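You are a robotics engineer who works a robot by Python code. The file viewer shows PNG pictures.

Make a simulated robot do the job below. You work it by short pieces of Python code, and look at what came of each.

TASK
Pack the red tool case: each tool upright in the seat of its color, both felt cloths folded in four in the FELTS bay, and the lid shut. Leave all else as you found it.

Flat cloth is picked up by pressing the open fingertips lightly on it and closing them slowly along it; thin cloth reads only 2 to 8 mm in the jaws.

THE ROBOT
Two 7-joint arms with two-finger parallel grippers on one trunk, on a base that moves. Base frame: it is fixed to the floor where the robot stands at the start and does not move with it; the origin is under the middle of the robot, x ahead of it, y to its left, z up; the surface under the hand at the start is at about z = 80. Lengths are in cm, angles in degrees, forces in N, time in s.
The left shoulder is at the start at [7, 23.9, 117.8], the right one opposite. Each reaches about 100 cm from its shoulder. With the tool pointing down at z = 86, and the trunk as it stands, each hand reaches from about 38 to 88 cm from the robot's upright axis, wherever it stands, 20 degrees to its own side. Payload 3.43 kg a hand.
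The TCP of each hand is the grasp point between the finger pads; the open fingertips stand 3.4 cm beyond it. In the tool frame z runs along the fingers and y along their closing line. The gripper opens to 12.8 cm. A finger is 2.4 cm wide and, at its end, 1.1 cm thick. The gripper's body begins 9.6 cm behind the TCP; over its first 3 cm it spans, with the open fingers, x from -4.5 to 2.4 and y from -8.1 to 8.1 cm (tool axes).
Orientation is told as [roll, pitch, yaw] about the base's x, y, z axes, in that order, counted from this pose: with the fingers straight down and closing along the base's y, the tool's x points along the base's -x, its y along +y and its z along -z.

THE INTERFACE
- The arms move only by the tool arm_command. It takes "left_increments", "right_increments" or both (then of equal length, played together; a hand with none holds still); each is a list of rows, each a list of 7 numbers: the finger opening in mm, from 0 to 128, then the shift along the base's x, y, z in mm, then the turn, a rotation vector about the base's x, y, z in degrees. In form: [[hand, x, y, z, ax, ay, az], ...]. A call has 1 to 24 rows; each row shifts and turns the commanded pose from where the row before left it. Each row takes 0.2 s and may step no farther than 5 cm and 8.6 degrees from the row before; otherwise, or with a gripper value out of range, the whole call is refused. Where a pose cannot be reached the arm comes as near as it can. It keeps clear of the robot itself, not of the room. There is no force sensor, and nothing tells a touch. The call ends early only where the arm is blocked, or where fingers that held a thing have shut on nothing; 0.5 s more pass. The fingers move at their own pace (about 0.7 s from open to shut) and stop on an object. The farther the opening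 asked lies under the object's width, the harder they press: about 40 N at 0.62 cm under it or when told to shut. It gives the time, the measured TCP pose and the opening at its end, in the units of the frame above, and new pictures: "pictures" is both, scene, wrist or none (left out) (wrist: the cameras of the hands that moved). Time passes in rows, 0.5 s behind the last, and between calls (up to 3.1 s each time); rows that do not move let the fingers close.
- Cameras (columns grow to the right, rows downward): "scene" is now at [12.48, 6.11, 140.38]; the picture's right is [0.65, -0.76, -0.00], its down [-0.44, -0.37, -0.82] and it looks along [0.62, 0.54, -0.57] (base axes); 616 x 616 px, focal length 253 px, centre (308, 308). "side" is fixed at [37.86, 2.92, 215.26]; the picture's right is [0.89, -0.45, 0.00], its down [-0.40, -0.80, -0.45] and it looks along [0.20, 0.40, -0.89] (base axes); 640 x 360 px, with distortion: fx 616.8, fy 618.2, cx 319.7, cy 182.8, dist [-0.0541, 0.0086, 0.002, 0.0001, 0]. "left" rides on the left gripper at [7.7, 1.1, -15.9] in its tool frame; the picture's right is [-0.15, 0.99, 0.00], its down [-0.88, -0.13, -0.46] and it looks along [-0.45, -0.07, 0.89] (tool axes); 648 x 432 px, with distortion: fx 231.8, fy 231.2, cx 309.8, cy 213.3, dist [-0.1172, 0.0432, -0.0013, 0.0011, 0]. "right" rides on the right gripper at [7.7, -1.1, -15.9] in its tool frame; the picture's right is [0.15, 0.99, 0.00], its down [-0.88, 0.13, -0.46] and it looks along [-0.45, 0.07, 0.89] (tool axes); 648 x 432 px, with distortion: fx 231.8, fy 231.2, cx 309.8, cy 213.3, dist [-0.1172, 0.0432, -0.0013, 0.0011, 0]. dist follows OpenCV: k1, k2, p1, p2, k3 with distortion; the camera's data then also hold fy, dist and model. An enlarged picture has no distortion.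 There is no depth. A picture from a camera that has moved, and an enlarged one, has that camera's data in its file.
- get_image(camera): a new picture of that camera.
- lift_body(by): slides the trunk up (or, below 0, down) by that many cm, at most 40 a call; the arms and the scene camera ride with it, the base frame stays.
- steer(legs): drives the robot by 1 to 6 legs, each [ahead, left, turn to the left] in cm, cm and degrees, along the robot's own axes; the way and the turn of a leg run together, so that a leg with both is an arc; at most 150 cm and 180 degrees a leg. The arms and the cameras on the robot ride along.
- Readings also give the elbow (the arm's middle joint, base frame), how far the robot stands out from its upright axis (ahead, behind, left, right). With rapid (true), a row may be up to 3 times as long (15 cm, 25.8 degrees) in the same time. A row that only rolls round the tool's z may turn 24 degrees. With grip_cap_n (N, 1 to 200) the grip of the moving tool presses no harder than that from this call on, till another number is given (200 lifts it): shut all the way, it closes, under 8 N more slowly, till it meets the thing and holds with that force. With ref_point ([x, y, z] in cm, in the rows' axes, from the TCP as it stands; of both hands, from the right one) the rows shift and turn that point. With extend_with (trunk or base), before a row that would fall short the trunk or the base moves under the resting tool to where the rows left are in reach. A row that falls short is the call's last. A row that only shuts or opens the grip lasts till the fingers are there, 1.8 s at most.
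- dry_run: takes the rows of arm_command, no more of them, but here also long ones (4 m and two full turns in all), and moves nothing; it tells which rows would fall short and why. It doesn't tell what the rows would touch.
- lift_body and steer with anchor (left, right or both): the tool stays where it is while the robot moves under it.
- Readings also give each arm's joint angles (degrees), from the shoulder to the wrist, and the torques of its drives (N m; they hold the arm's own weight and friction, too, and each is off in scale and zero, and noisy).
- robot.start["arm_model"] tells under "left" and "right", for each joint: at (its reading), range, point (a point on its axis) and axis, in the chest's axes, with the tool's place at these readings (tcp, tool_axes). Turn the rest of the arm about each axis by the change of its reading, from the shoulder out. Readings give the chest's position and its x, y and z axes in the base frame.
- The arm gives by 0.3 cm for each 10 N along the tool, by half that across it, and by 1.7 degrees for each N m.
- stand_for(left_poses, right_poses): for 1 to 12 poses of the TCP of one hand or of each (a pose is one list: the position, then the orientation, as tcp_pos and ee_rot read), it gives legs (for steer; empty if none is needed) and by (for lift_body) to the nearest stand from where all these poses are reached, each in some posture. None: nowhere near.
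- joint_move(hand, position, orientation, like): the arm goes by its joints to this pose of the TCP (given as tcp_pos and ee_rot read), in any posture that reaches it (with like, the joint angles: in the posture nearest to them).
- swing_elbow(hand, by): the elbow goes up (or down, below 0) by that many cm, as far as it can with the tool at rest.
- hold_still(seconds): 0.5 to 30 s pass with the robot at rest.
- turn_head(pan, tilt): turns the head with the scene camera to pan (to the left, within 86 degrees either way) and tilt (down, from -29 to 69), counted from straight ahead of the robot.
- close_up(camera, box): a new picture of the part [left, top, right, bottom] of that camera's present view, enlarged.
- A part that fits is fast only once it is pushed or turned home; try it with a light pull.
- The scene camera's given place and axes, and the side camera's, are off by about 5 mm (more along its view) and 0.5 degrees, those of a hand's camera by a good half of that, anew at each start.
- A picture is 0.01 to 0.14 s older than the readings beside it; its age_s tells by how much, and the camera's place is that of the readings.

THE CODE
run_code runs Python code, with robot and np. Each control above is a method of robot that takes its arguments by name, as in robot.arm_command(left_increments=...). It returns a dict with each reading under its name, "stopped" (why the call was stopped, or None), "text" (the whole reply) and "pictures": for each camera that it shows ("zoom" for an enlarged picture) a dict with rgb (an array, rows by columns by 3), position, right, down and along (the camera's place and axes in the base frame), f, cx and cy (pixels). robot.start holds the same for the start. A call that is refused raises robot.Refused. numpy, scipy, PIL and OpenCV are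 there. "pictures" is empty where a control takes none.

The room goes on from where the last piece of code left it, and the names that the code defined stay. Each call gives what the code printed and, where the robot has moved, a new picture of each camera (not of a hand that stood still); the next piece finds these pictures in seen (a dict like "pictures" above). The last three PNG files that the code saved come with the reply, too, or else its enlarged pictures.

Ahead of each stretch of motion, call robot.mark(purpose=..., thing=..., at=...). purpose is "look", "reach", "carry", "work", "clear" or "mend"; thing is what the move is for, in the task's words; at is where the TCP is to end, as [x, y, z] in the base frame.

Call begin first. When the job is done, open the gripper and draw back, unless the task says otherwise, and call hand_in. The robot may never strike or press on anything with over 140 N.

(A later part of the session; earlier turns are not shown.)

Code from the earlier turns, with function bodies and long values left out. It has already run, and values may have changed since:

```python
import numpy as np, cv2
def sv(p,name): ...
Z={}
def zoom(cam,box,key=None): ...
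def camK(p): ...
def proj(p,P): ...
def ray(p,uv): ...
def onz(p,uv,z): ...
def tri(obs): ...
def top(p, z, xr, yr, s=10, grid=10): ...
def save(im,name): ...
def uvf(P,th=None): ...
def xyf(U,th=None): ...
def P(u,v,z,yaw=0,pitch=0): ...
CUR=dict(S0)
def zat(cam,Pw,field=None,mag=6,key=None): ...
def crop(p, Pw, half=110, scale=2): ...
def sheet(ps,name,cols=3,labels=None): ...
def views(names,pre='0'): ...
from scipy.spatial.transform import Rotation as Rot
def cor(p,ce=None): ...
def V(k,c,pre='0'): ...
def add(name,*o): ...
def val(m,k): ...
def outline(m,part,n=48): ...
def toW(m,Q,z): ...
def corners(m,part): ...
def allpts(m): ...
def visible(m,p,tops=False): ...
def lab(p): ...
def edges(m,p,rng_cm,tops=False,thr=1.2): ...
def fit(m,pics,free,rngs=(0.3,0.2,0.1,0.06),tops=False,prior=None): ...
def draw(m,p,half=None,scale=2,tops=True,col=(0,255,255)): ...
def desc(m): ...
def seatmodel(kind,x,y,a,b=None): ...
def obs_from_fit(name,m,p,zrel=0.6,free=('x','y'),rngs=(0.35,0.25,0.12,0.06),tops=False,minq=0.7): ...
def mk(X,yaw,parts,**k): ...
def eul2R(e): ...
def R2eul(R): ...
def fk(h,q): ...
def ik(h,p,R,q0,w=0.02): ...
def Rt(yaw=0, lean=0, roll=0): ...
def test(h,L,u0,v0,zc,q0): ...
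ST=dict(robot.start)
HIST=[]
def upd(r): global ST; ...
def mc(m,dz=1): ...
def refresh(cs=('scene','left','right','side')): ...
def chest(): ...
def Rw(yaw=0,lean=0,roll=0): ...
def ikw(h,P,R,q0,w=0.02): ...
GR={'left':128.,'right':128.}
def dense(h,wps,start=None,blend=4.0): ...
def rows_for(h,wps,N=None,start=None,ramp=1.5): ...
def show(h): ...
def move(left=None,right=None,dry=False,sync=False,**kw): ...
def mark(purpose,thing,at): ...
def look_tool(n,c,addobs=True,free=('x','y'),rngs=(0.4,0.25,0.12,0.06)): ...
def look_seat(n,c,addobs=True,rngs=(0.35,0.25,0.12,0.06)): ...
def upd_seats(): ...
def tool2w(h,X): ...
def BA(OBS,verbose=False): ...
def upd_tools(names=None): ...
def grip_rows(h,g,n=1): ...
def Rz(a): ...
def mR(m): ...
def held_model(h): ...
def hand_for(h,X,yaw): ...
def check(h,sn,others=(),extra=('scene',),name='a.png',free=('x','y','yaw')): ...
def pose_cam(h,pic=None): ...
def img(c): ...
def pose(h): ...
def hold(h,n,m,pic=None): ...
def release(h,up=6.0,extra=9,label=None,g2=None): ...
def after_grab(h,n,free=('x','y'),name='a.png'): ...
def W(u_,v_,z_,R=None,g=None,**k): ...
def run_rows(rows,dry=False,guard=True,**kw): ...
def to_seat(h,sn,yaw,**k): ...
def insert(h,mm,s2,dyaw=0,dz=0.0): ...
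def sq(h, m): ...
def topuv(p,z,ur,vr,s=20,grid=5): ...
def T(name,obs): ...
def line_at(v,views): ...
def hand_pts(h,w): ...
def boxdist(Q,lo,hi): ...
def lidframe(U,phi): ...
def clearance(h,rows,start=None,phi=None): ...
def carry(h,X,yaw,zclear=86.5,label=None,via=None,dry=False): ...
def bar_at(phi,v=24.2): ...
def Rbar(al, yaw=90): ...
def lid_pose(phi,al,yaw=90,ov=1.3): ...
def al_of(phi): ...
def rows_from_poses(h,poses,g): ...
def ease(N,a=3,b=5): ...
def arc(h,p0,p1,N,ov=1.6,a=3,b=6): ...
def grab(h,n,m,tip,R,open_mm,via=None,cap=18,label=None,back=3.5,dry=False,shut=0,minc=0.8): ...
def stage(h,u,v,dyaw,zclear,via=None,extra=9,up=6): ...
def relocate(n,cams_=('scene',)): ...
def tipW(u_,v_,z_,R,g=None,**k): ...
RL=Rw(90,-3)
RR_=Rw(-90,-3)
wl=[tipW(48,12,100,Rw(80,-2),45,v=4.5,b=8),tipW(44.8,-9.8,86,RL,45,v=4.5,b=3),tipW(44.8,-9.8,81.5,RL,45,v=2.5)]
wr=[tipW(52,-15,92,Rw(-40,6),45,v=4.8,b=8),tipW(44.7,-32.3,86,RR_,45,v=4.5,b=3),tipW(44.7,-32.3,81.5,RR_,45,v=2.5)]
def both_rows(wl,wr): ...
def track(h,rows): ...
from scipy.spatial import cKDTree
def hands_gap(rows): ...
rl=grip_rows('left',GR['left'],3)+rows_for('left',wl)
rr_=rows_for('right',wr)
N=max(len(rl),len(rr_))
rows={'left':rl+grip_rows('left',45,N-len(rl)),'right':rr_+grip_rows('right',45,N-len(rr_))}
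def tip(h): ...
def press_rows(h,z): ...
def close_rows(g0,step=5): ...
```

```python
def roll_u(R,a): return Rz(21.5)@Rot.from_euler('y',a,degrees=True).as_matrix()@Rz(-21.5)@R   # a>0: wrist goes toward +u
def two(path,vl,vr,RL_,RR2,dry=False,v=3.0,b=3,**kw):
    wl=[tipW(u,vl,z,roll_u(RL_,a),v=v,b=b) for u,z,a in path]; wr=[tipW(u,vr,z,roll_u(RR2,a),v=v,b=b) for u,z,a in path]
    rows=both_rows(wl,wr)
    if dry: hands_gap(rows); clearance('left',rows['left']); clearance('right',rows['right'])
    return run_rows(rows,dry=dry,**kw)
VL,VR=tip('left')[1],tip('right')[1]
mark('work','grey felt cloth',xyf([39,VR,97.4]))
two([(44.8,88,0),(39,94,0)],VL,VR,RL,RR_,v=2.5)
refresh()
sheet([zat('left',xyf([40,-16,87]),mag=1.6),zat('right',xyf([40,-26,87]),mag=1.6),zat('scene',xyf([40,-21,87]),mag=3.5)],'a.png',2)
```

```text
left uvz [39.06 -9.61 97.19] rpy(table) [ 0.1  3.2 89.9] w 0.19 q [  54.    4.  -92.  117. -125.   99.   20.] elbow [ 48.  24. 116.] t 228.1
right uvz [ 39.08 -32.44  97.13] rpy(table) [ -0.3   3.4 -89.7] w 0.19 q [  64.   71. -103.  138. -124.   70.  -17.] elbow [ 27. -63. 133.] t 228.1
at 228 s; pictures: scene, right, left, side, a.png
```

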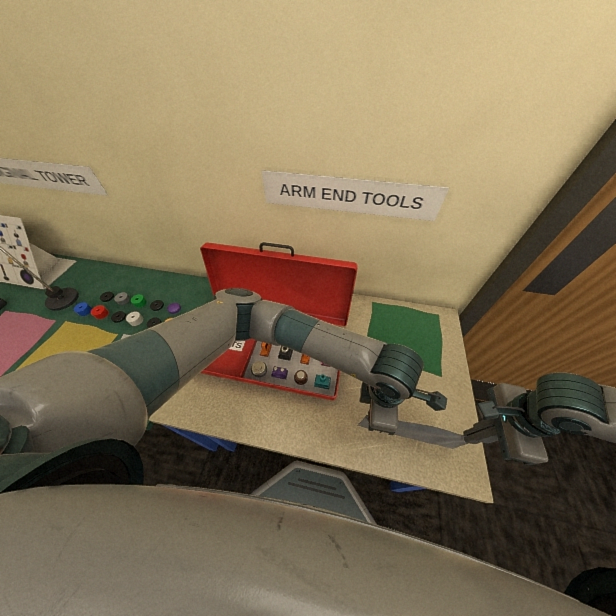

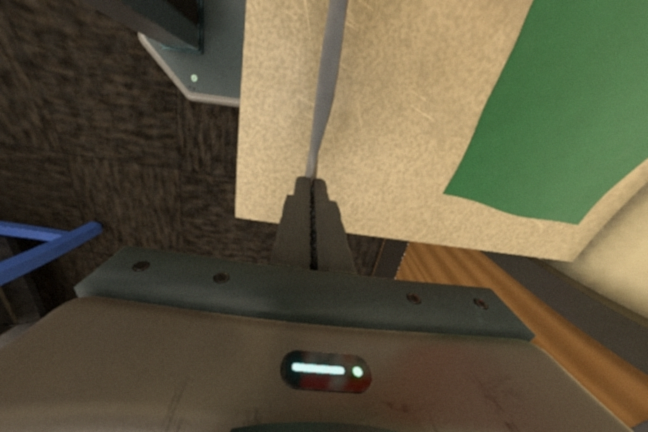

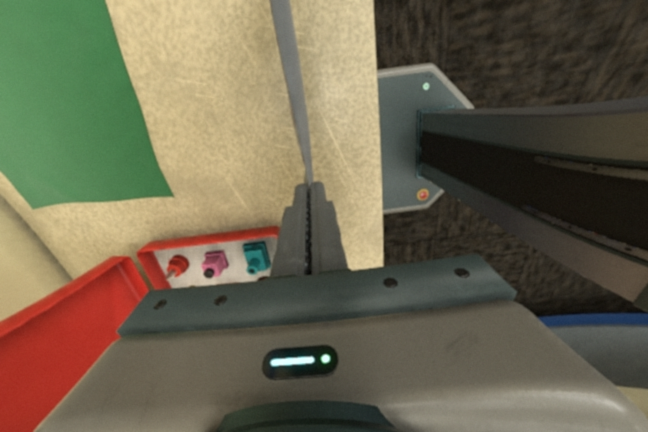

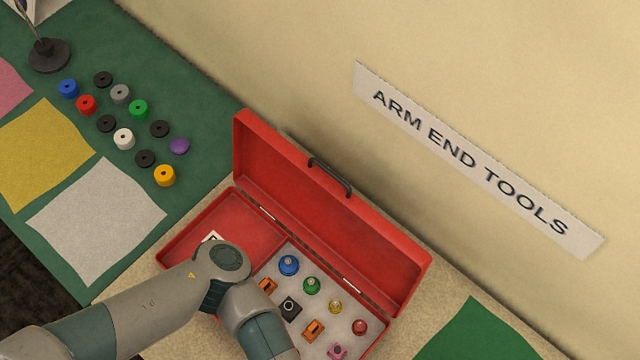

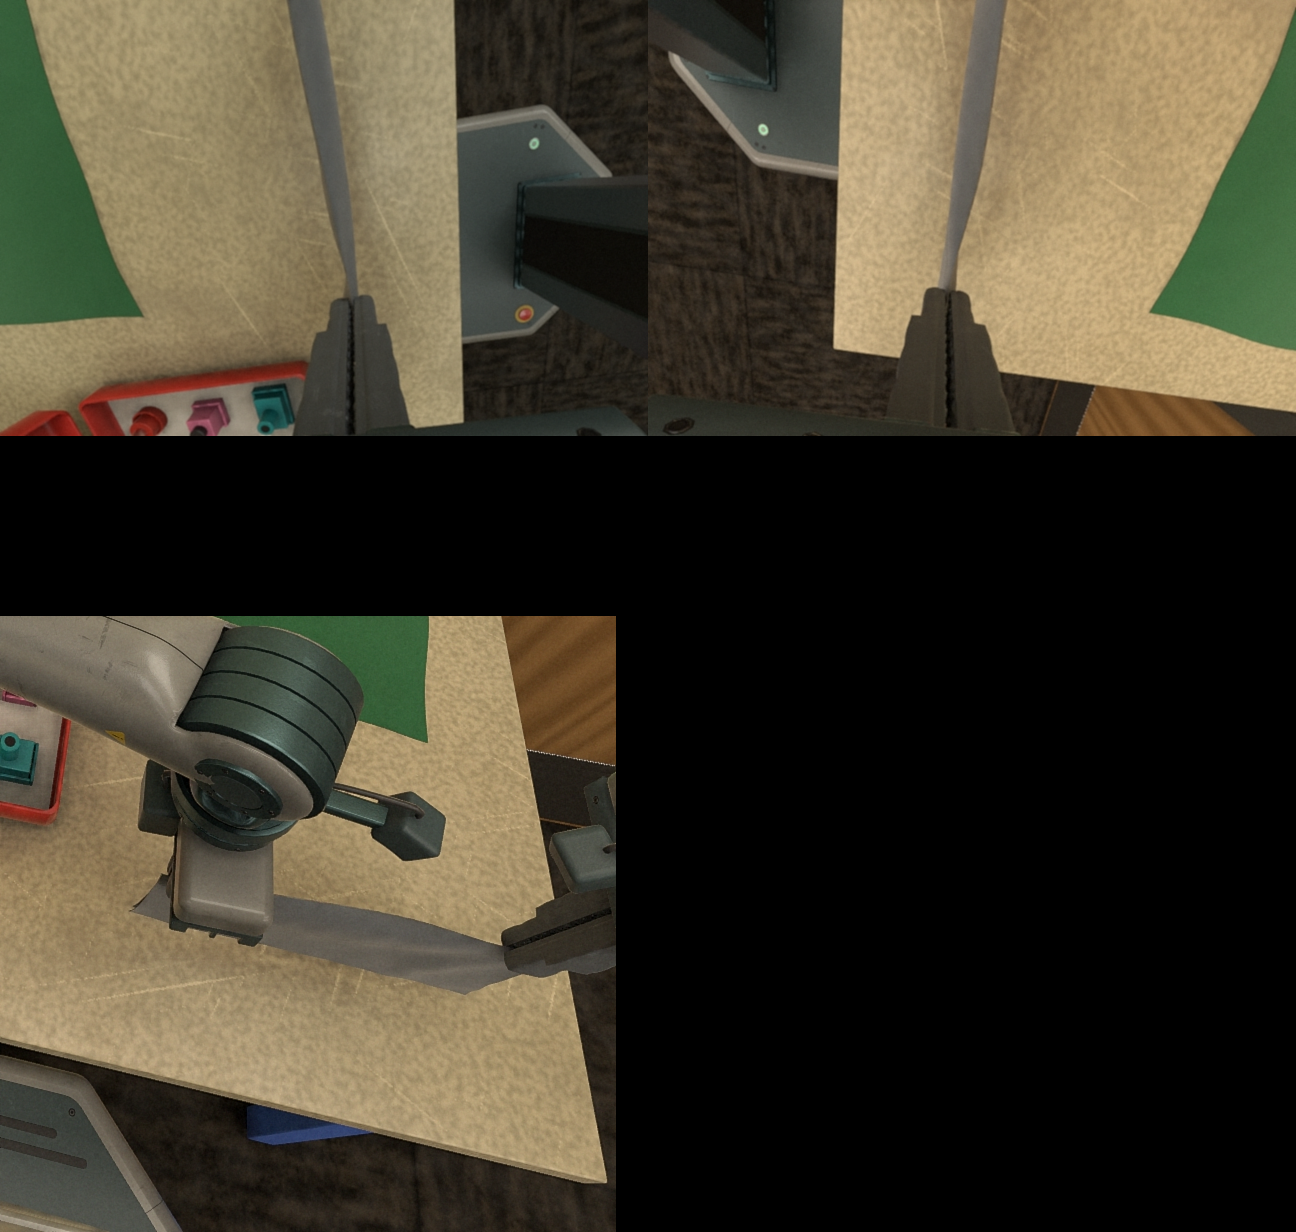

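```python
def two(path,RL_,RR2,dry=False,v=3.0,b=3,**kw):
    # path: (u, v shift, z, tilt)
    wl=[tipW(u,VL+s,z,roll_u(RL_,a),v=v,b=b) for u,s,z,a in path]; wr=[tipW(u,VR+s,z,roll_u(RR2,a),v=v,b=b) for u,s,z,a in path]
    rows=both_rows(wl,wr)
    if dry: hands_gap(rows); clearance('left',rows['left']); clearance('right',rows['right'])
    return run_rows(rows,dry=dry,**kw)
path=[(40,3.5,92,2),(43.5,3.5,88.5,8),(49,3.5,83.5,18),(54,3.5,81.2,25)]
two(path,RL,RR_,dry=True,v=2.0)
mark('work','grey felt cloth',xyf([55.4,VR+3.5,84.3]))
two(path,RL,RR_,v=2.0)
refresh()
sheet([zat('left',xyf([50,-10,81]),mag=1.6),zat('right',xyf([50,-24,81]),mag=1.6),zat('scene',xyf([49,-17,81]),mag=3.5)],'a.png',2)
```

```text
gap between hands [4.4 4.3 4.2 4.2 4.2 4.2 4.2 4.2 4.2 4.2 4.2 4.2 4.2]
min clearance: lid 2.8 (row 12) wall 18.8 lowest z 80.3
min clearance: lid 20.0 (row 12) wall 18.8 lowest z 80.3
dry 13 rows: every row is in reach
left uvz [55.32 -6.17 84.31] rpy(table) [24.6  2.6 91.5] w 0.19 q [  54.    2.  -85.   63. -101.   86.  -30.] elbow [ 48.  23. 116.] t 232.3
right uvz [ 55.4  -28.9   84.31] rpy(table) [-25.    2.6 -91.3] w 0.19 q [  62.   40. -100.   80.  -88.   76.  -50.] elbow [ 43. -49. 124.] t 232.3
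at 232 s; pictures: scene, right, left, side, a.png
```

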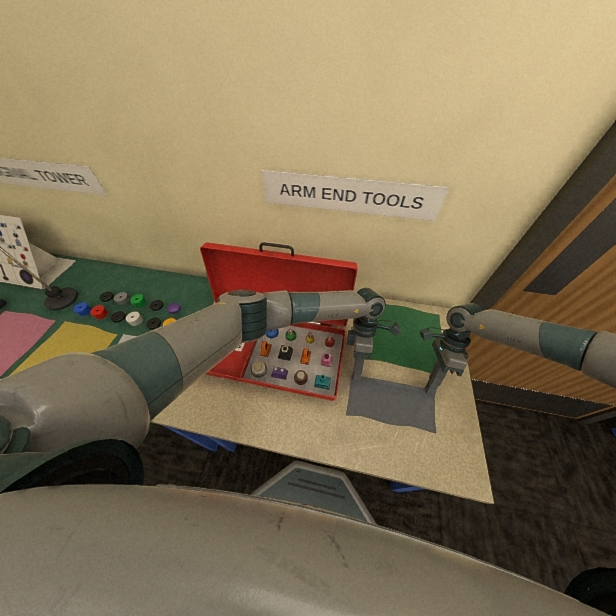

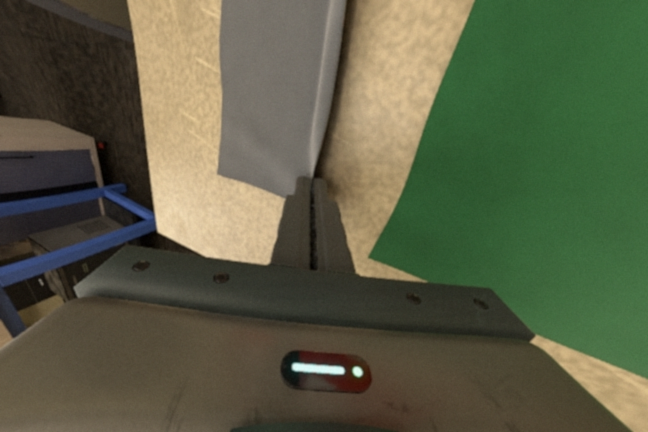

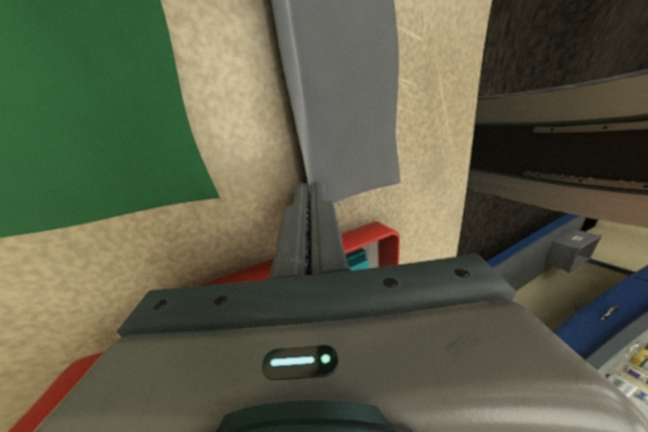

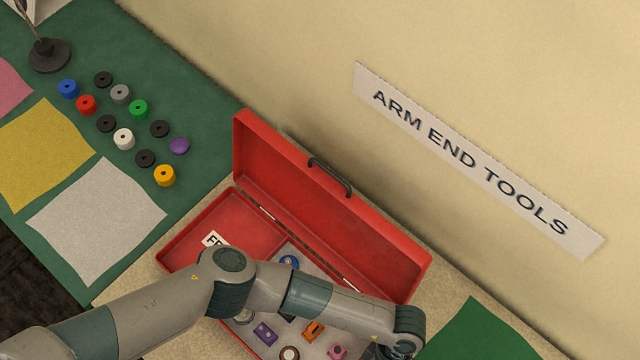

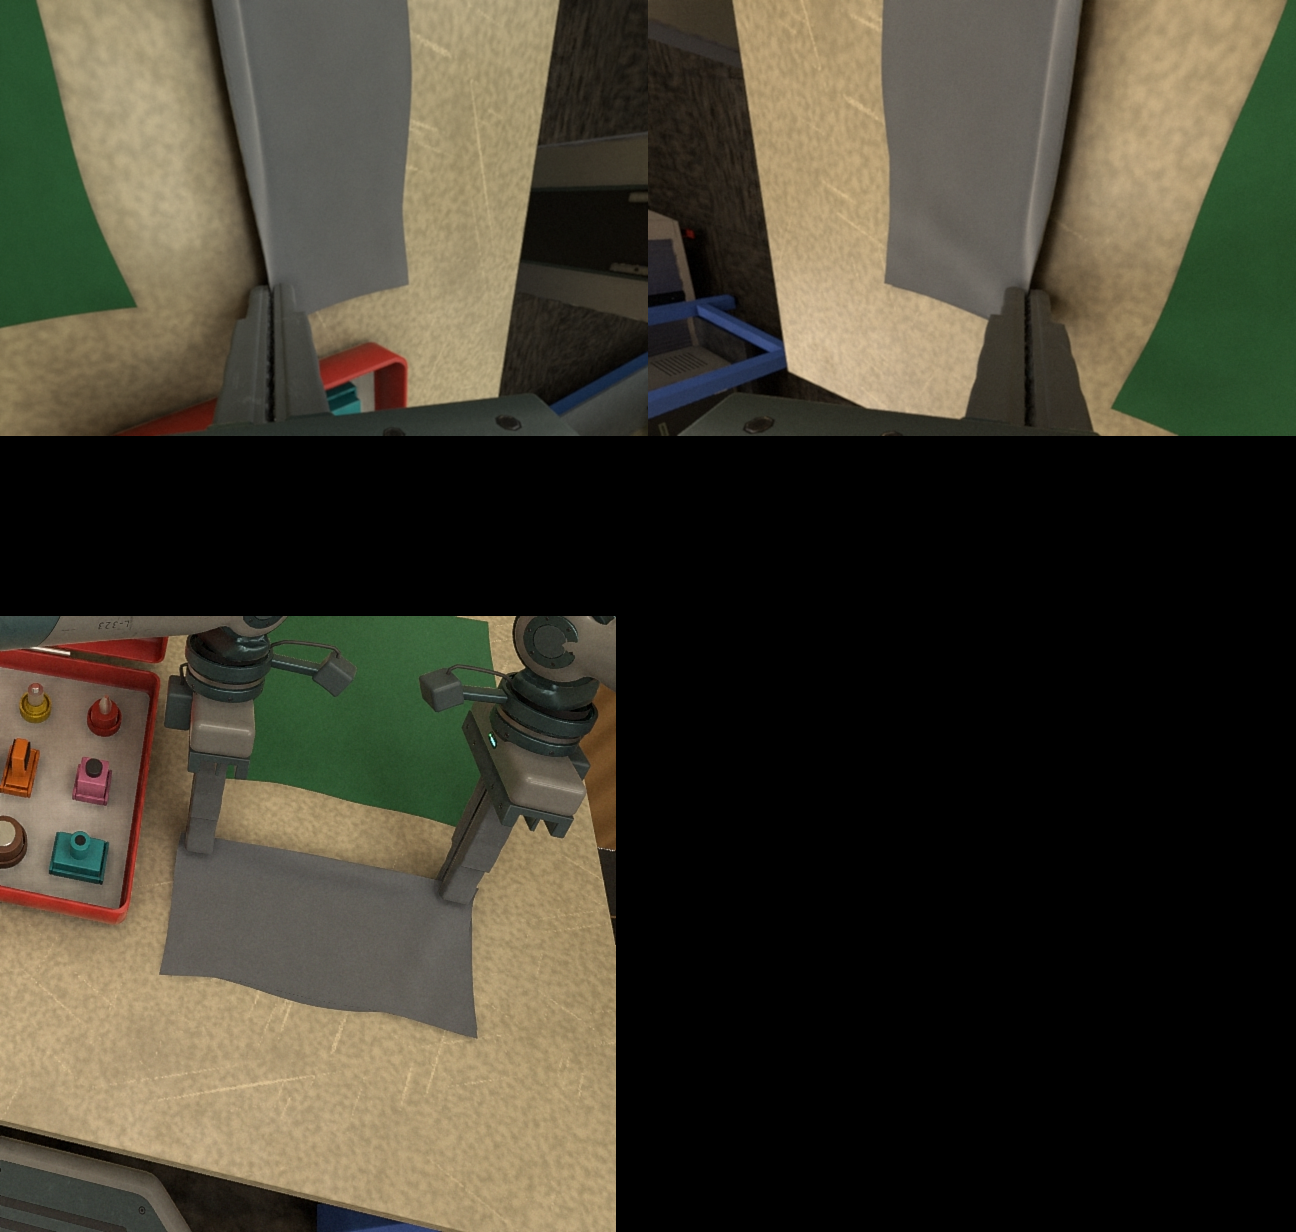

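```python
def rel_rows(du,g=30,up=6,tilt=0):
    f=xyf([du,0,0]); ax=xyf([0,1.,0])*tilt
    seq=[(g*0.5,0.15,0.3),(g,0.35,0.5),(g,0.35,0.8),(g,0.15,1.2),(g,0,(up-2.8)*0.6),(g,0,(up-2.8)*0.4)]
    return [[gg,*(f[:2]*a*10),z*10,*(ax*([0,0,0.15,0.3,0.3,0.25][i]))] for i,(gg,a,z) in enumerate(seq)]
rows={h:rel_rows(1.2,tilt=-15) for h in('left','right')}; clearance('left',rows['left'])
mark('clear','grey felt cloth',pose('right')[0]+[1,0.4,6]); run_rows(rows)
refresh()
Z['g1']=zat('scene',xyf([49,-17,80]),mag=4.5)
sheet([zat('left',xyf([50,-10,81]),mag=1.6),zat('right',xyf([50,-24,81]),mag=1.6),Z['g1'],topuv(Z['g1'],80.3,(36,63),(-34,-1),19)],'a.png',2)
```

```text
min clearance: lid 2.6 (row 1) wall 18.5 lowest z 80.6
left uvz [56.59 -6.2  90.3 ] rpy(table) [10.1  3.  90.8] w 2.98 q [  58.    8.  -87.   83. -111.   84.  -14.] elbow [ 49.  27. 118.] t 234.7
right uvz [ 56.61 -28.91  90.29] rpy(table) [ -9.8   2.8 -90.5] w 2.98 q [  68.   48. -101.   99. -100.   69.  -37.] elbow [ 41. -53. 129.] t 234.7
at 235 s; pictures: scene, right, left, side, a.png
```

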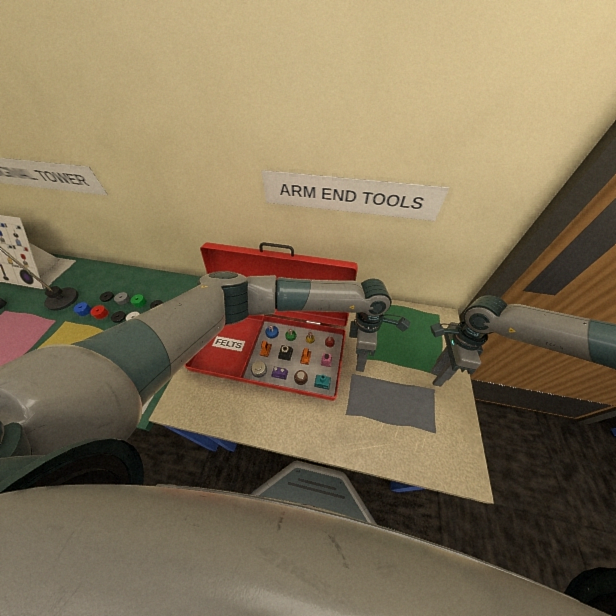

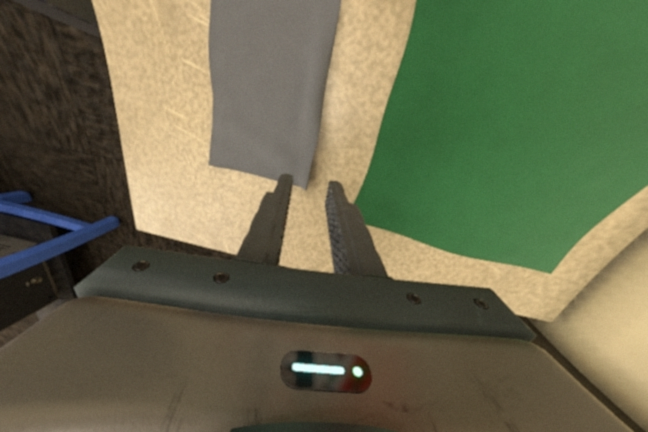

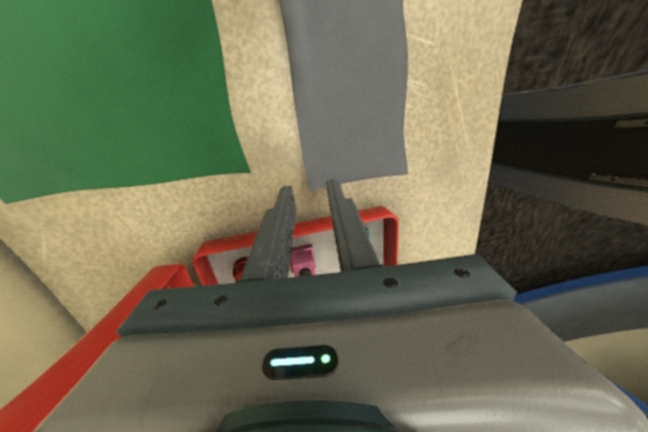

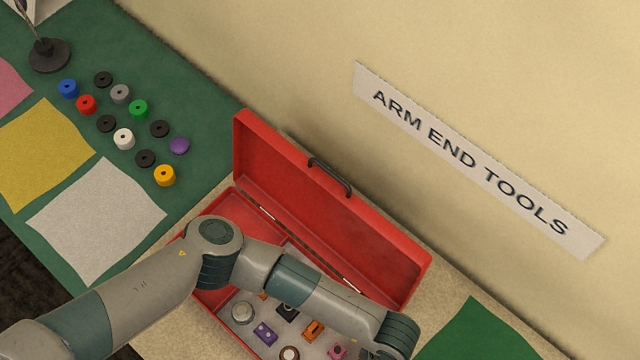

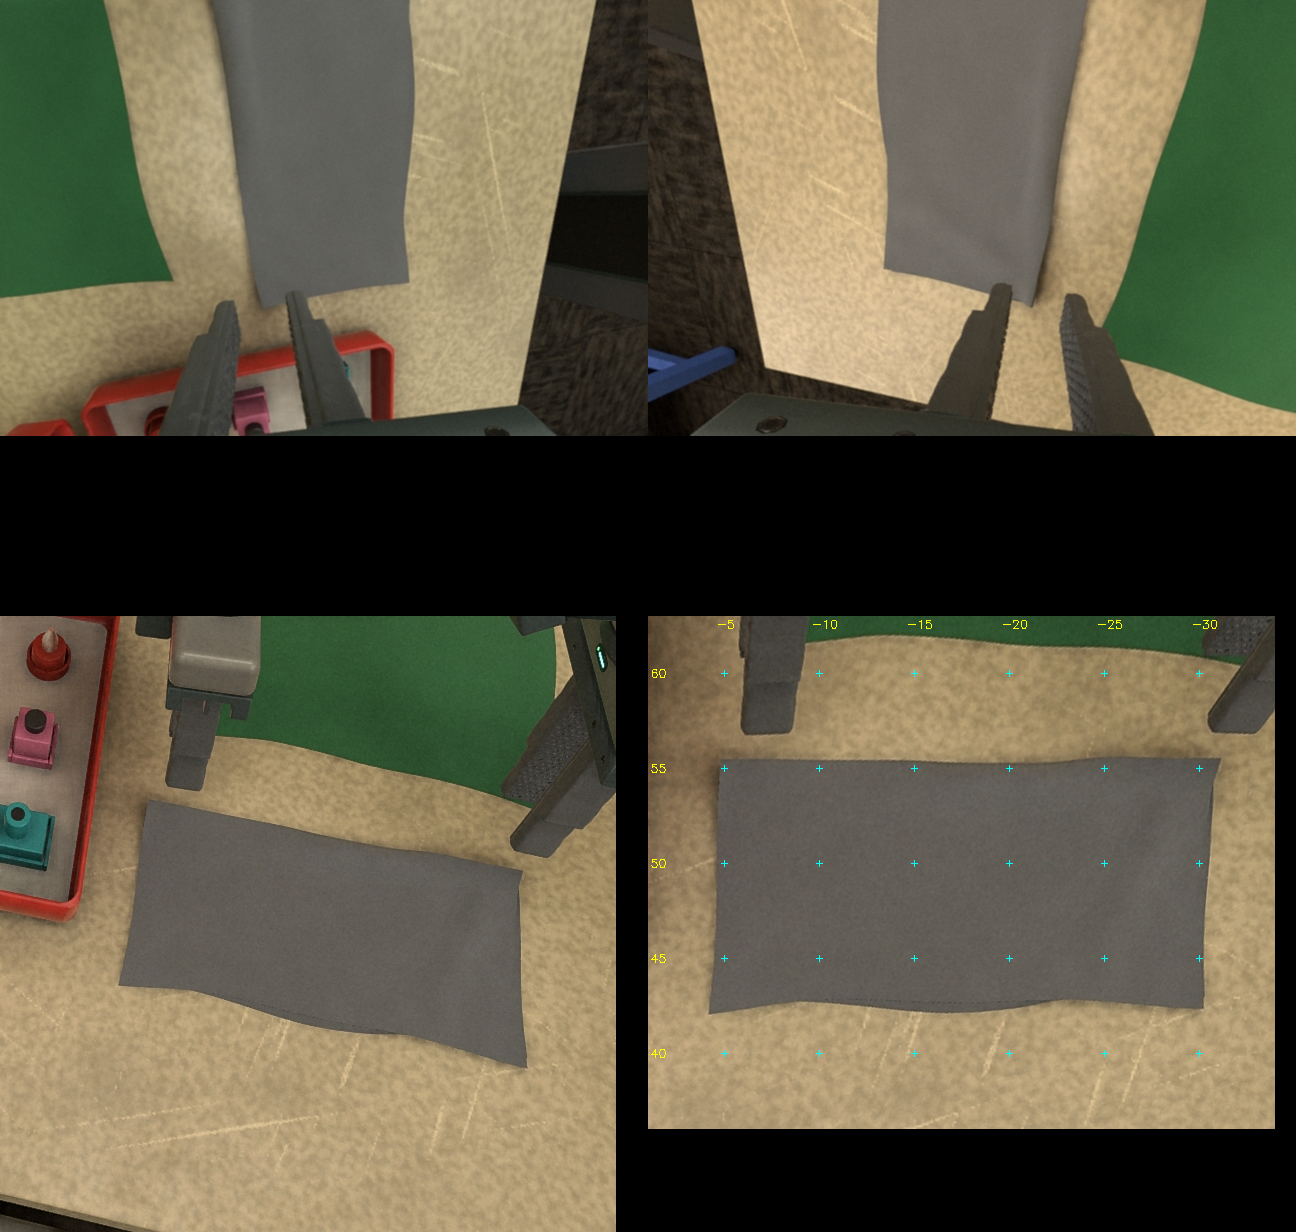

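```python
def ik_at(h,stand,Ut,Rtab,q0):
    u0,v0,hd,zc=stand; A=Rz(hd); P_=np.array(Ut,float)-Rtab[:,2]*3.4
    q,e,pts=ik(h,A.T@(P_-[u0+0.4*np.cos(np.radians(hd)),v0+0.3,zc]),A.T@Rtab,np.array(q0,float)); return q,e,pts@A.T+[u0,v0,zc]
def Ry(a): return Rot.from_euler('y',a,degrees=True).as_matrix()
S1=(5.95,0.4,0,140.8); q0={}
for h,U,Rr_ in(('left',(53.6,-17.5,80.2),Rt(180,8)),('right',(44.4,-17.5,80.2),Rt(0,8))):
    s=np.array(ST[h+'_joint angles'],float); s[6]+=90*(1 if h=='left' else -1)
    q,e,pts=ik_at(h,S1,U,Rr_,s); q0[h]=q; print(h,'%.2f'%e,q.round(0),pts[3].round(0))
    q,e,pts=ik_at(h,S1,(U[0],U[1],99.5),Rr_,q); print('  up %.2f'%e,q.round(0),pts[3].round(0))
for st in[(8,10,30,140.8),(6,12,35,140.8),(8,15,30,140.8),(6,0,40,140.8),(8,10,40,140.8),(6,18,20,140.8)]:
    print(st)
    for h,v,Rr_ in(('left',43.9,Rt(270,8)),('right',34.7,Rt(90,8))):
        q=q0[h].copy(); q[6]+=60*(1 if h=='left' else -1); out=''
        for u,z,a in[(60,99.5,-8),(67,92,-15),(51.5,81.6,-22)]:
            q,e,pts=ik_at(h,st,(u,v,z),Ry(a)@Rr_,q); out+=' | %.1f %s'%(e,q.round(0).astype(int))
        print('  ',h,out)
```

```text
left 0.00 [  54.  -11.  -92.   59. -116.   79.   73.] [ 46.  13. 116.]
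  up 0.00 [  67.   -7.  -84.   80. -106.   95.   86.] [ 51.  16. 125.]
right 0.00 [  47.   42. -100.  121. -147.   76.  -90.] [ 37. -50. 117.]
  up 0.28 [  67.   45.  -95.  142. -125.   91.  -82.] [ 42. -51. 128.]
(8, 10, 30, 140.8)
   left  | 0.0 [  67   24  -79   93 -109   81  126] | 0.0 [  62   18  -81   78 -116   68  118] | 0.0 [  44   34  -82  101 -139   57  130]
   right  | 0.0 [  68   25  -86  108 -120   87 -158] | 0.0 [  65   25  -90   97 -131   78 -164] | 0.0 [  51   15 -100  102 -154   87 -145]
(6, 12, 35, 140.8)
   left  | 0.0 [  68   13  -80   84 -109   81  123] | 0.0 [  64    7  -82   68 -115   68  114] | 0.0 [  46   25  -84   95 -137   59  127]
   right  | 0.0 [  68   34  -85  112 -120   85 -158] | 0.0 [  64   34  -90  101 -131   77 -164] | 0.0 [  50   23  -98  107 -155   87 -143]
(8, 15, 30, 140.8)
   left  | 0.0 [  66   20  -80   95 -111   82  132] | 0.0 [  62   14  -82   80 -119   69  124] | 0.0 [  44   30  -84  103 -143   61  136]
   right  | 0.0 [  68   31  -87  115 -121   86 -157] | 0.0 [  64   31  -91  104 -132   78 -163] | 0.0 [  49   21 -100  109 -157   88 -144]
(6, 0, 40, 140.8)
   left  | 0.0 [  70   12  -78   69 -105   80  104] | 0.0 [  66    3  -78   48 -107   66   92] | 0.0 [  49   26  -79   82 -123   54  104]
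   right  | 0.0 [  69   25  -83   98 -119   86 -159] | 0.0 [  65   25  -88   87 -129   77 -165] | 0.0 [  53   14  -96   91 -150   84 -145]
(8, 10, 40, 140.8)
   left  | 0.0 [  68   10  -81   83 -109   81  119] | 0.0 [  64    4  -82   66 -114   68  110] | 0.0 [  47   23  -84   94 -135   58  122]
   right  | 0.0 [  67   37  -85  116 -121   86 -152] | 0.0 [  63   37  -90  105 -132   78 -158] | 0.0 [  49   24  -98  108 -155   89 -138]
(6, 18, 20, 140.8)
   left  | 0.0 [  65   28  -78  101 -112   82  139] | 0.0 [  61   23  -80   87 -121   70  132] | 0.0 [  41   36  -83  108 -148   62  146]
   right  | 0.0 [  69   24  -87  108 -119   85 -167] | 0.0 [  69   23  -96   96 -128   73 -170] | 0.0 [  53   16 -105  105 -155   83 -149]
at 235 s; pictures: none, as the robot has not moved
```

```python
for px in[(392,484),(425,487),(234,447),(180,436)]:
    print(px,uvf(onz(cor(CUR['scene']),px,3)),uvf(onz(cor(CUR['scene']),px,20)))
RL2=Rw(180,8); RR2=Rw(0,8); VC=-17.55
wl=[tipW(57,-8,88,Rw(150,5),45,v=3,b=3),tipW(54,VC,85,RL2,45,v=3,b=2),tipW(53.6,VC,82.2,RL2,45,v=2)]
wr=[tipW(46,-27,88,Rw(-30,5),45,v=3,b=3),tipW(44,VC,85,RR2,45,v=3,b=2),tipW(44.4,VC,82.2,RR2,45,v=2)]
rows=both_rows(wl,wr); hands_gap(rows); clearance('left',rows['left']); run_rows(rows,dry=True)
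```

```text
(392, 484) [ 35.42 -37.4    3.  ] [ 33.7  -33.13  20.  ]
(425, 487) [ 37.56 -53.7    3.  ] [ 35.61 -47.66  20.  ]
(234, 447) [34.7  47.71  3.  ] [33.06 42.76 20.  ]
(180, 436) [33.65 79.68  3.  ] [32.13 71.26 20.  ]
gap between hands [3.8 2.5 3.1 5.2 5.1 5.7 4.5 5.1 4.5 0.5 2.  4.  4.6 4.1 3.9]
min clearance: lid 6.9 (row 0) wall 22.6 lowest z 82.0
dry 15 rows: every row is in reach
at 235 s; pictures: scene, side
```

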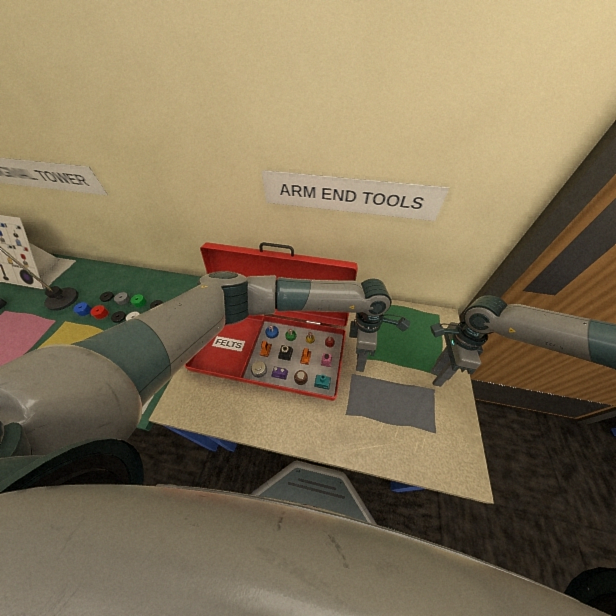

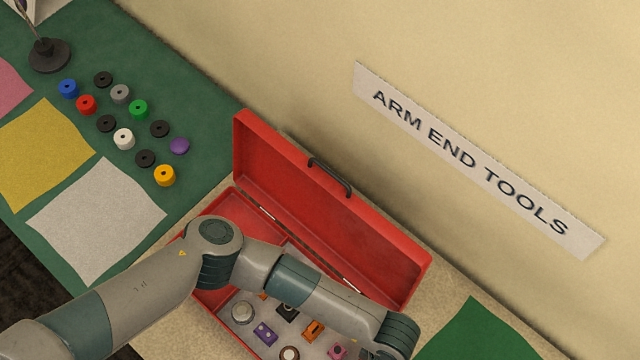

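```python
wl=[tipW(57.5,-7.5,88,Rw(168,8),45,v=3,b=3),tipW(54.6,VC,85.5,RL2,45,v=3,b=2),tipW(53.6,VC,82.2,RL2,45,v=2)]
wr=[tipW(43,-29,88,Rw(-12,8),45,v=3,b=3),tipW(43.4,VC,85.5,RR2,45,v=3,b=2),tipW(44.4,VC,82.2,RR2,45,v=2)]
rows=both_rows(wl,wr); hands_gap(rows); clearance('left',rows['left'])
def min_gap(rows):
    a=track('left',rows['left']);b=track('right',rows['right'])
    return min(cKDTree(hand_pts('left',4)@R.T+p).query(hand_pts('right',4)@S.T+q)[0].min() for (p,R),(q,S) in zip(a,b))
assert min_gap(rows)>2.3
mark('reach','grey felt cloth',wr[-1]['p']); run_rows(rows)
print(tip('left'),tip('right'))
refresh()
sheet([zat('left',xyf([52,VC,80]),mag=2),zat('right',xyf([46,VC,80]),mag=2),zat('scene',xyf([49,-17,90]),mag=3)],'a.png',2)
```

```text
gap between hands [4.  2.9 4.  6.4 7.  7.5 7.1 8.4 9.  8.6 7.7 5.9 6.4 6.3 5.3 4.3 3.9]
min clearance: lid 6.8 (row 0) wall 20.9 lowest z 82.0
left uvz [ 54.04 -17.6   85.55] rpy(table) [ -0.3  -8.1 179.8] w 4.49 q [  49.  -10.  -81.   64. -126.   88.   72.] elbow [ 44.  14. 114.] t 238.7
right uvz [ 43.98 -17.57  85.49] rpy(table) [-0.1 -7.9 -0.3] w 4.49 q [  62.   38. -118.  124. -144.   71.  -77.] elbow [ 44. -48. 123.] t 238.7
[ 53.56 -17.58  82.19] [ 44.45 -17.58  82.12]
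at 239 s; pictures: scene, right, left, side, a.png
```

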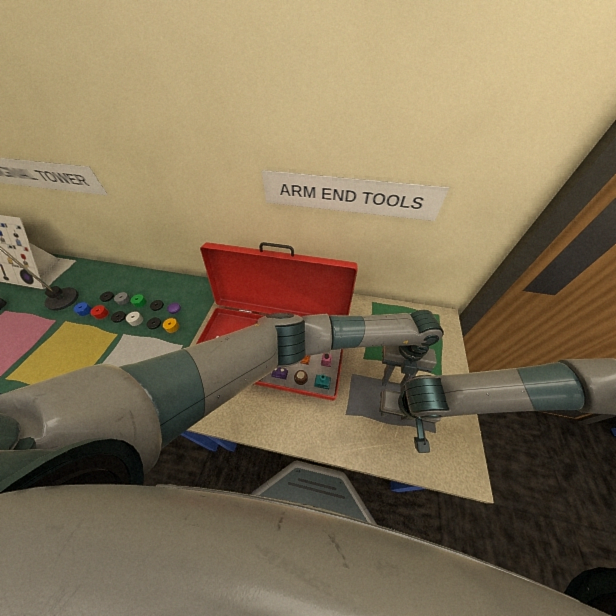

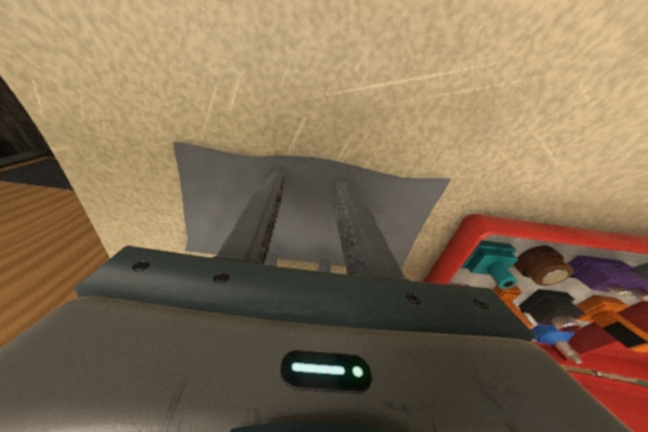

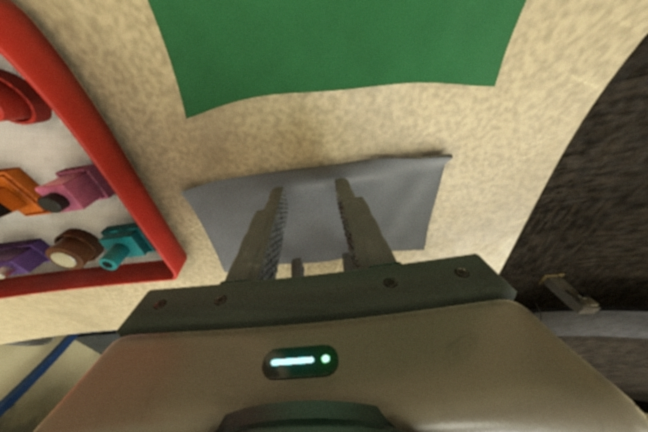

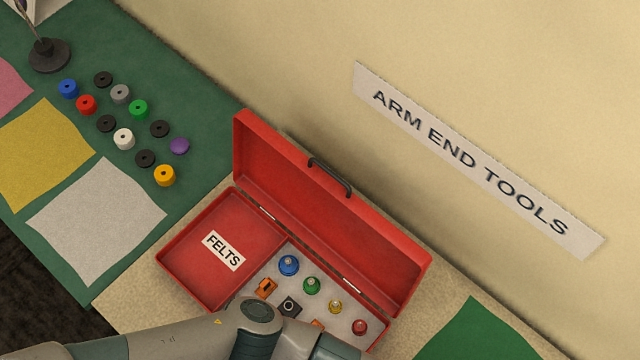

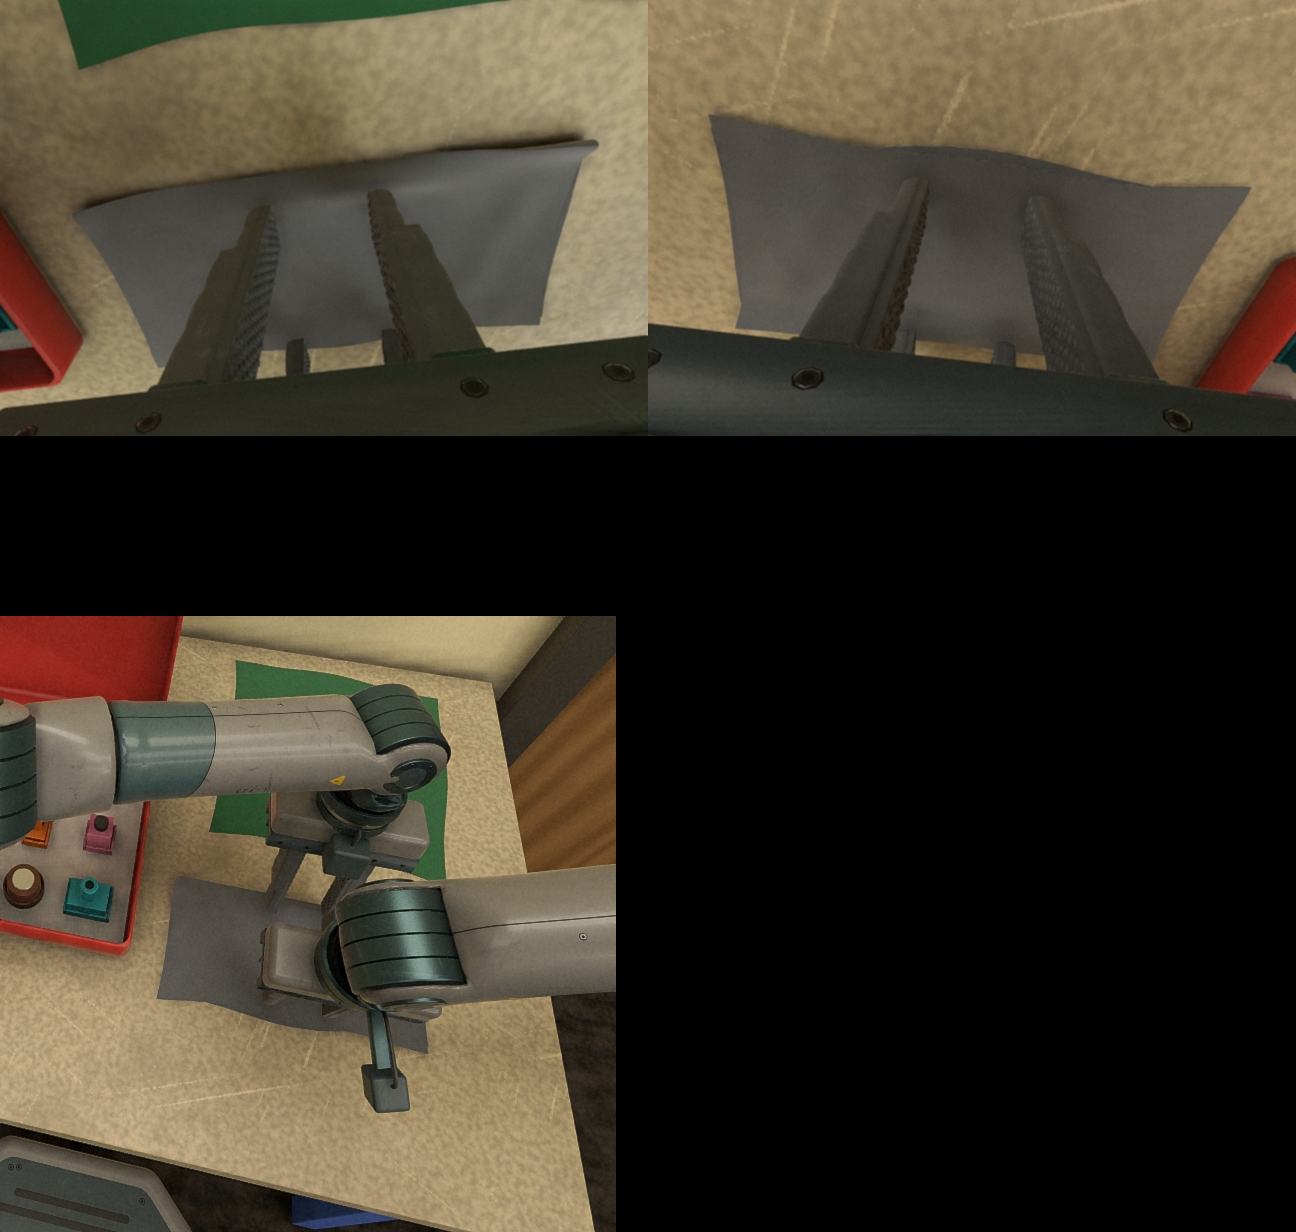

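```python
mark('work','grey felt cloth',pose('right')[0]-[0,0,2])
run_rows({h:press_rows(h,80.1) for h in('left','right')}); print(tip('left'),tip('right'))
try: run_rows({h:close_rows(45) for h in('left','right')},grip_cap_n=40)
except RuntimeError as e: print(e)
print(tip('left'),tip('right'))
refresh()
sheet([zat('left',xyf([53,VC,80.5]),mag=2.2),zat('right',xyf([45,VC,80.5]),mag=2.2),zat('left',xyf([54,VC,81]),mag=6),zat('right',xyf([44,VC,81]),mag=6)],'a.png',2)
```

```text
left uvz [ 54.02 -17.67  83.68] rpy(table) [ -0.2  -8.1 179.8] w 4.47 q [  48.  -11.  -82.   60. -126.   86.   70.] elbow [ 44.  13. 114.] t 239.9
right uvz [ 43.98 -17.61  83.75] rpy(table) [-0.1 -8.  -0.3] w 4.47 q [  62.   38. -119.  121. -146.   69.  -77.] elbow [ 43. -47. 122.] t 239.9
[ 53.55 -17.65  80.31] [ 44.45 -17.62  80.38]
left uvz [ 54.05 -17.71  83.65] rpy(table) [ -0.2  -8.2 179.6] w 0.5 q [  48.  -11.  -82.   60. -126.   86.   70.] elbow [ 44.  13. 114.] t 247.0
right uvz [ 44.05 -17.52  83.75] rpy(table) [ 0.1 -8.2 -0.3] w 0.4 q [  61.   38. -119.  121. -146.   69.  -77.] elbow [ 43. -47. 122.] t 247.0
[ 53.57 -17.7   80.29] [ 44.54 -17.52  80.39]
at 247 s; pictures: scene, right, left, side, a.png
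```

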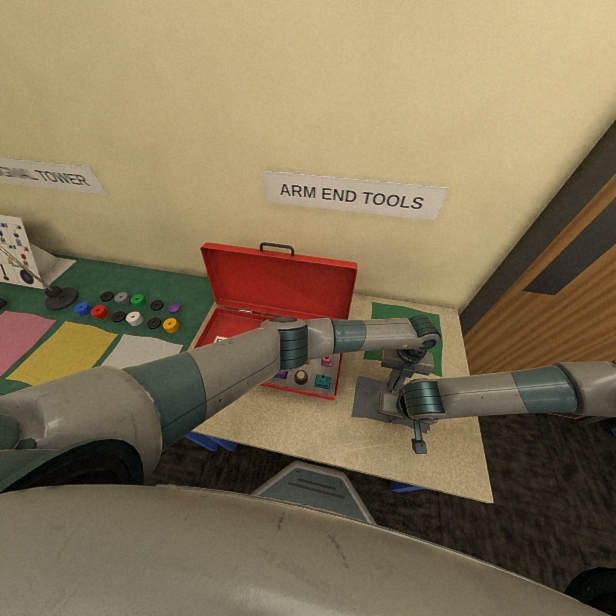

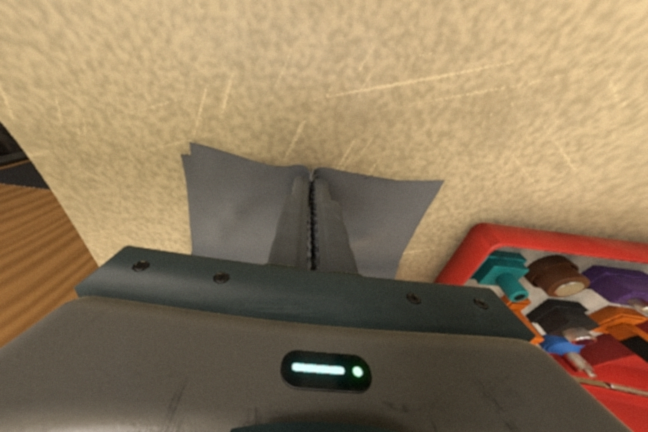

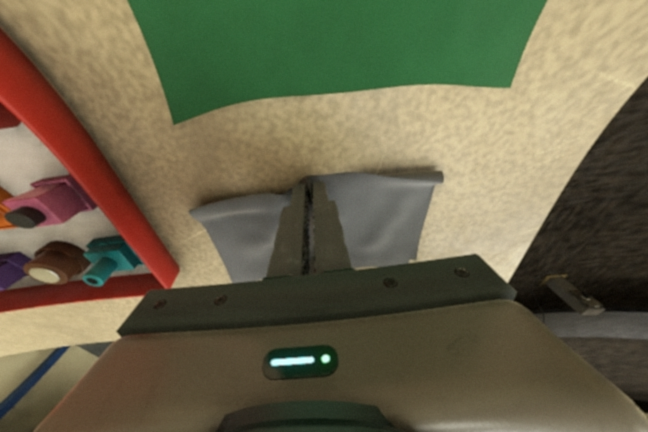

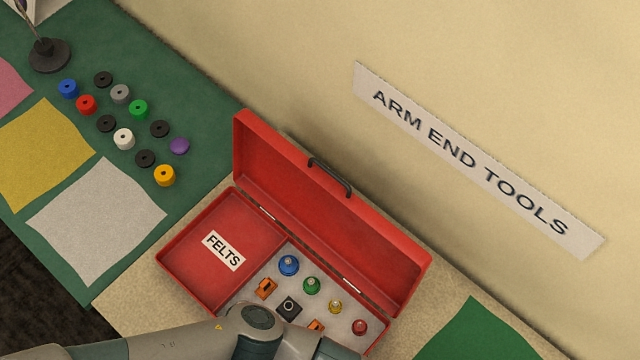

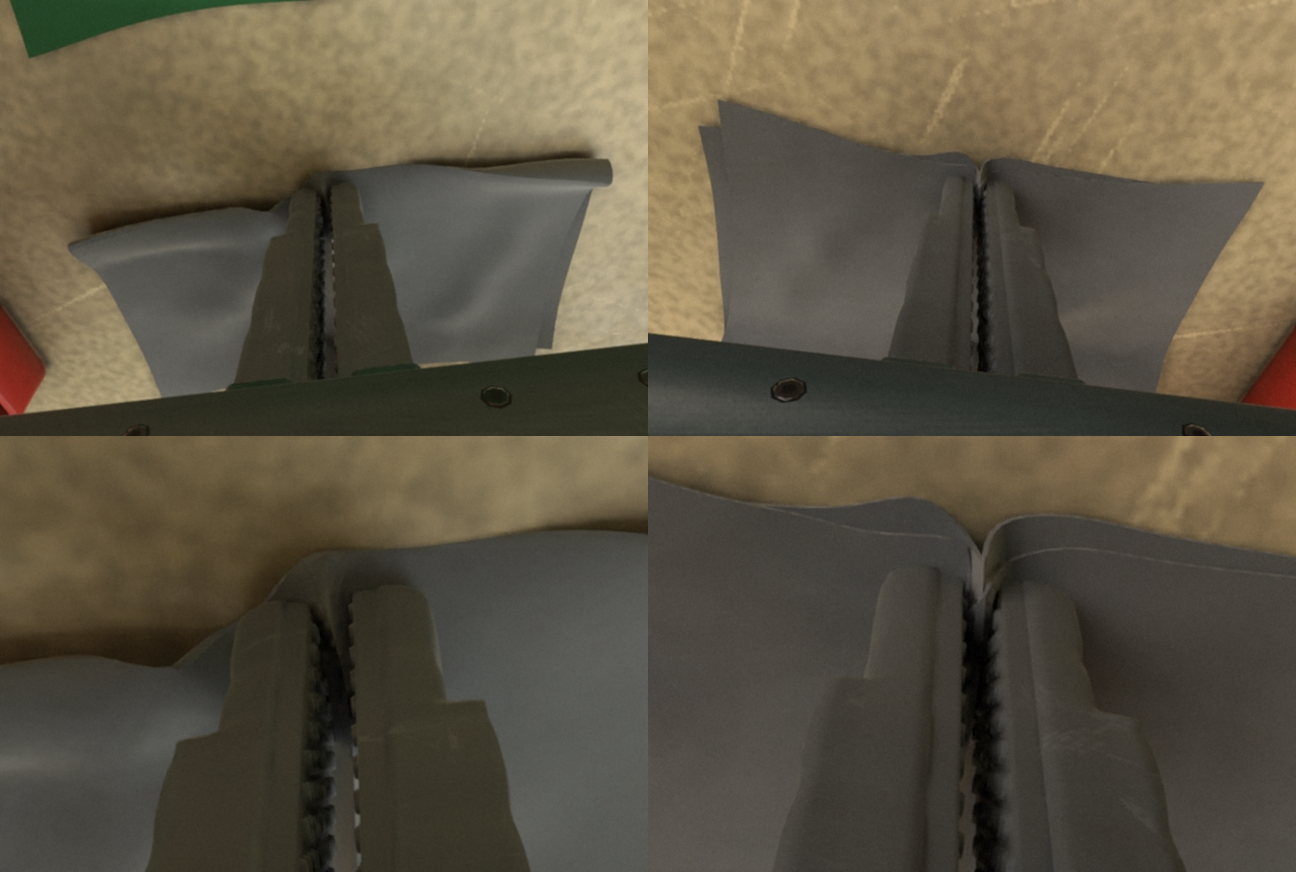

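```python
HS=4.52
def pair_pose(u,v,z,psi,a):
    # a: tilt about the pair's axis; with psi=90, a>0 puts the wrists toward +u
    ax=np.array([np.cos(np.radians(psi)),np.sin(np.radians(psi)),0]); Ta=Rot.from_rotvec(np.radians(a)*ax).as_matrix(); out={}
    for h,s,y in(('left',1,180),('right',-1,0)):
        R=Rz(21.5)@Ta@Rt(y+psi,8); out[h]=(xyf(np.array([u,v,z])+s*HS*ax)-R[:,2]*3.4,R)
    return out
def pair_rows(path,start,v=3.0,ramp=2,b=3):
    pts=np.array([start]+list(path),float); n=len(pts)-1; t=np.linspace(0,n,200*n+1)
    Q=np.stack([np.interp(t,np.arange(n+1),pts[:,k]) for k in range(5)],1)
    ds=np.maximum(np.linalg.norm(np.diff(Q[:,:3],axis=0),axis=1)/v+abs(np.diff(Q[:,3]))*0.08/v,np.hypot(np.diff(Q[:,3]),np.diff(Q[:,4]))/7)+1e-9
    S=np.concatenate([[0],np.cumsum(ds)]); ss=np.linspace(0,S[-1],400); Q=np.stack([np.interp(ss,S,Q[:,k]) for k in range(5)],1)
    k=max(1,int(400*(b/v)/S[-1]/2)); Qp=np.concatenate([2*Q[0]-Q[k:0:-1],Q,2*Q[-1]-Q[-2:-k-2:-1]]); Q=np.stack([np.convolve(Qp[:,j],np.ones(2*k+1)/(2*k+1),'valid') for j in range(5)],1)
    N=int(np.ceil(S[-1]+ramp)); f=ease(N,ramp,ramp); PP=[pair_pose(*[np.interp(x*399,np.arange(400),Q[:,j]) for j in range(5)]) for x in f]
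    return {h:rows_from_poses(h,[p[h] for p in PP],GR[h]) for h in('left','right')}
def pair_now():
    a,b=tip('left'),tip('right'); d=a-b; psi=np.degrees(np.arctan2(d[1],d[0])); c=(a+b)/2
    zs=uvf(pose('left')[1][:,2]+pose('right')[1][:,2]); n=np.array([np.sin(np.radians(psi)),-np.cos(np.radians(psi)),0])
    return [c[0],c[1],c[2],psi,np.degrees(np.arctan2(-zs@n,-zs[2]))]
st=pair_now(); print(st)
rows=pair_rows([(49.2,-17.6,91,0,0),(53,-15,99.3,8,0)],st,v=2.6)
mark('work','grey felt cloth',pair_pose(53,-15,99.3,8,0)['right'][0]); run_rows(rows); print(pair_now())
refresh()
sheet([zat('left',xyf([54,-15,93]),mag=2),zat('right',xyf([51,-15,93]),mag=2),zat('scene',xyf([53,-15,93]),mag=4)],'a.png',2)
```

```text
[np.float64(49.05322325719786), np.float64(-17.611446796045232), np.float64(80.33670023876607), np.float64(-1.1551259543353793), np.float64(0.14004119933867176)]
left uvz [ 57.94 -14.19 102.5 ] rpy(table) [  -0.    -7.8 -171.6] w 0.42 q [  63.   -3.  -76.   81. -112.  100.   88.] elbow [ 51.  19. 122.] t 250.6
right uvz [ 47.98 -15.76 102.44] rpy(table) [-0.  -7.9  8.2] w 0.38 q [  83.   39. -112.  136. -122.   77.  -86.] elbow [ 47. -48. 135.] t 250.6
[np.float64(52.96366787805413), np.float64(-14.974379578522246), np.float64(99.10191273691292), np.float64(9.080355889145615), np.float64(-0.01799760196723103)]
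at 251 s; pictures: scene, right, left, side, a.png
```

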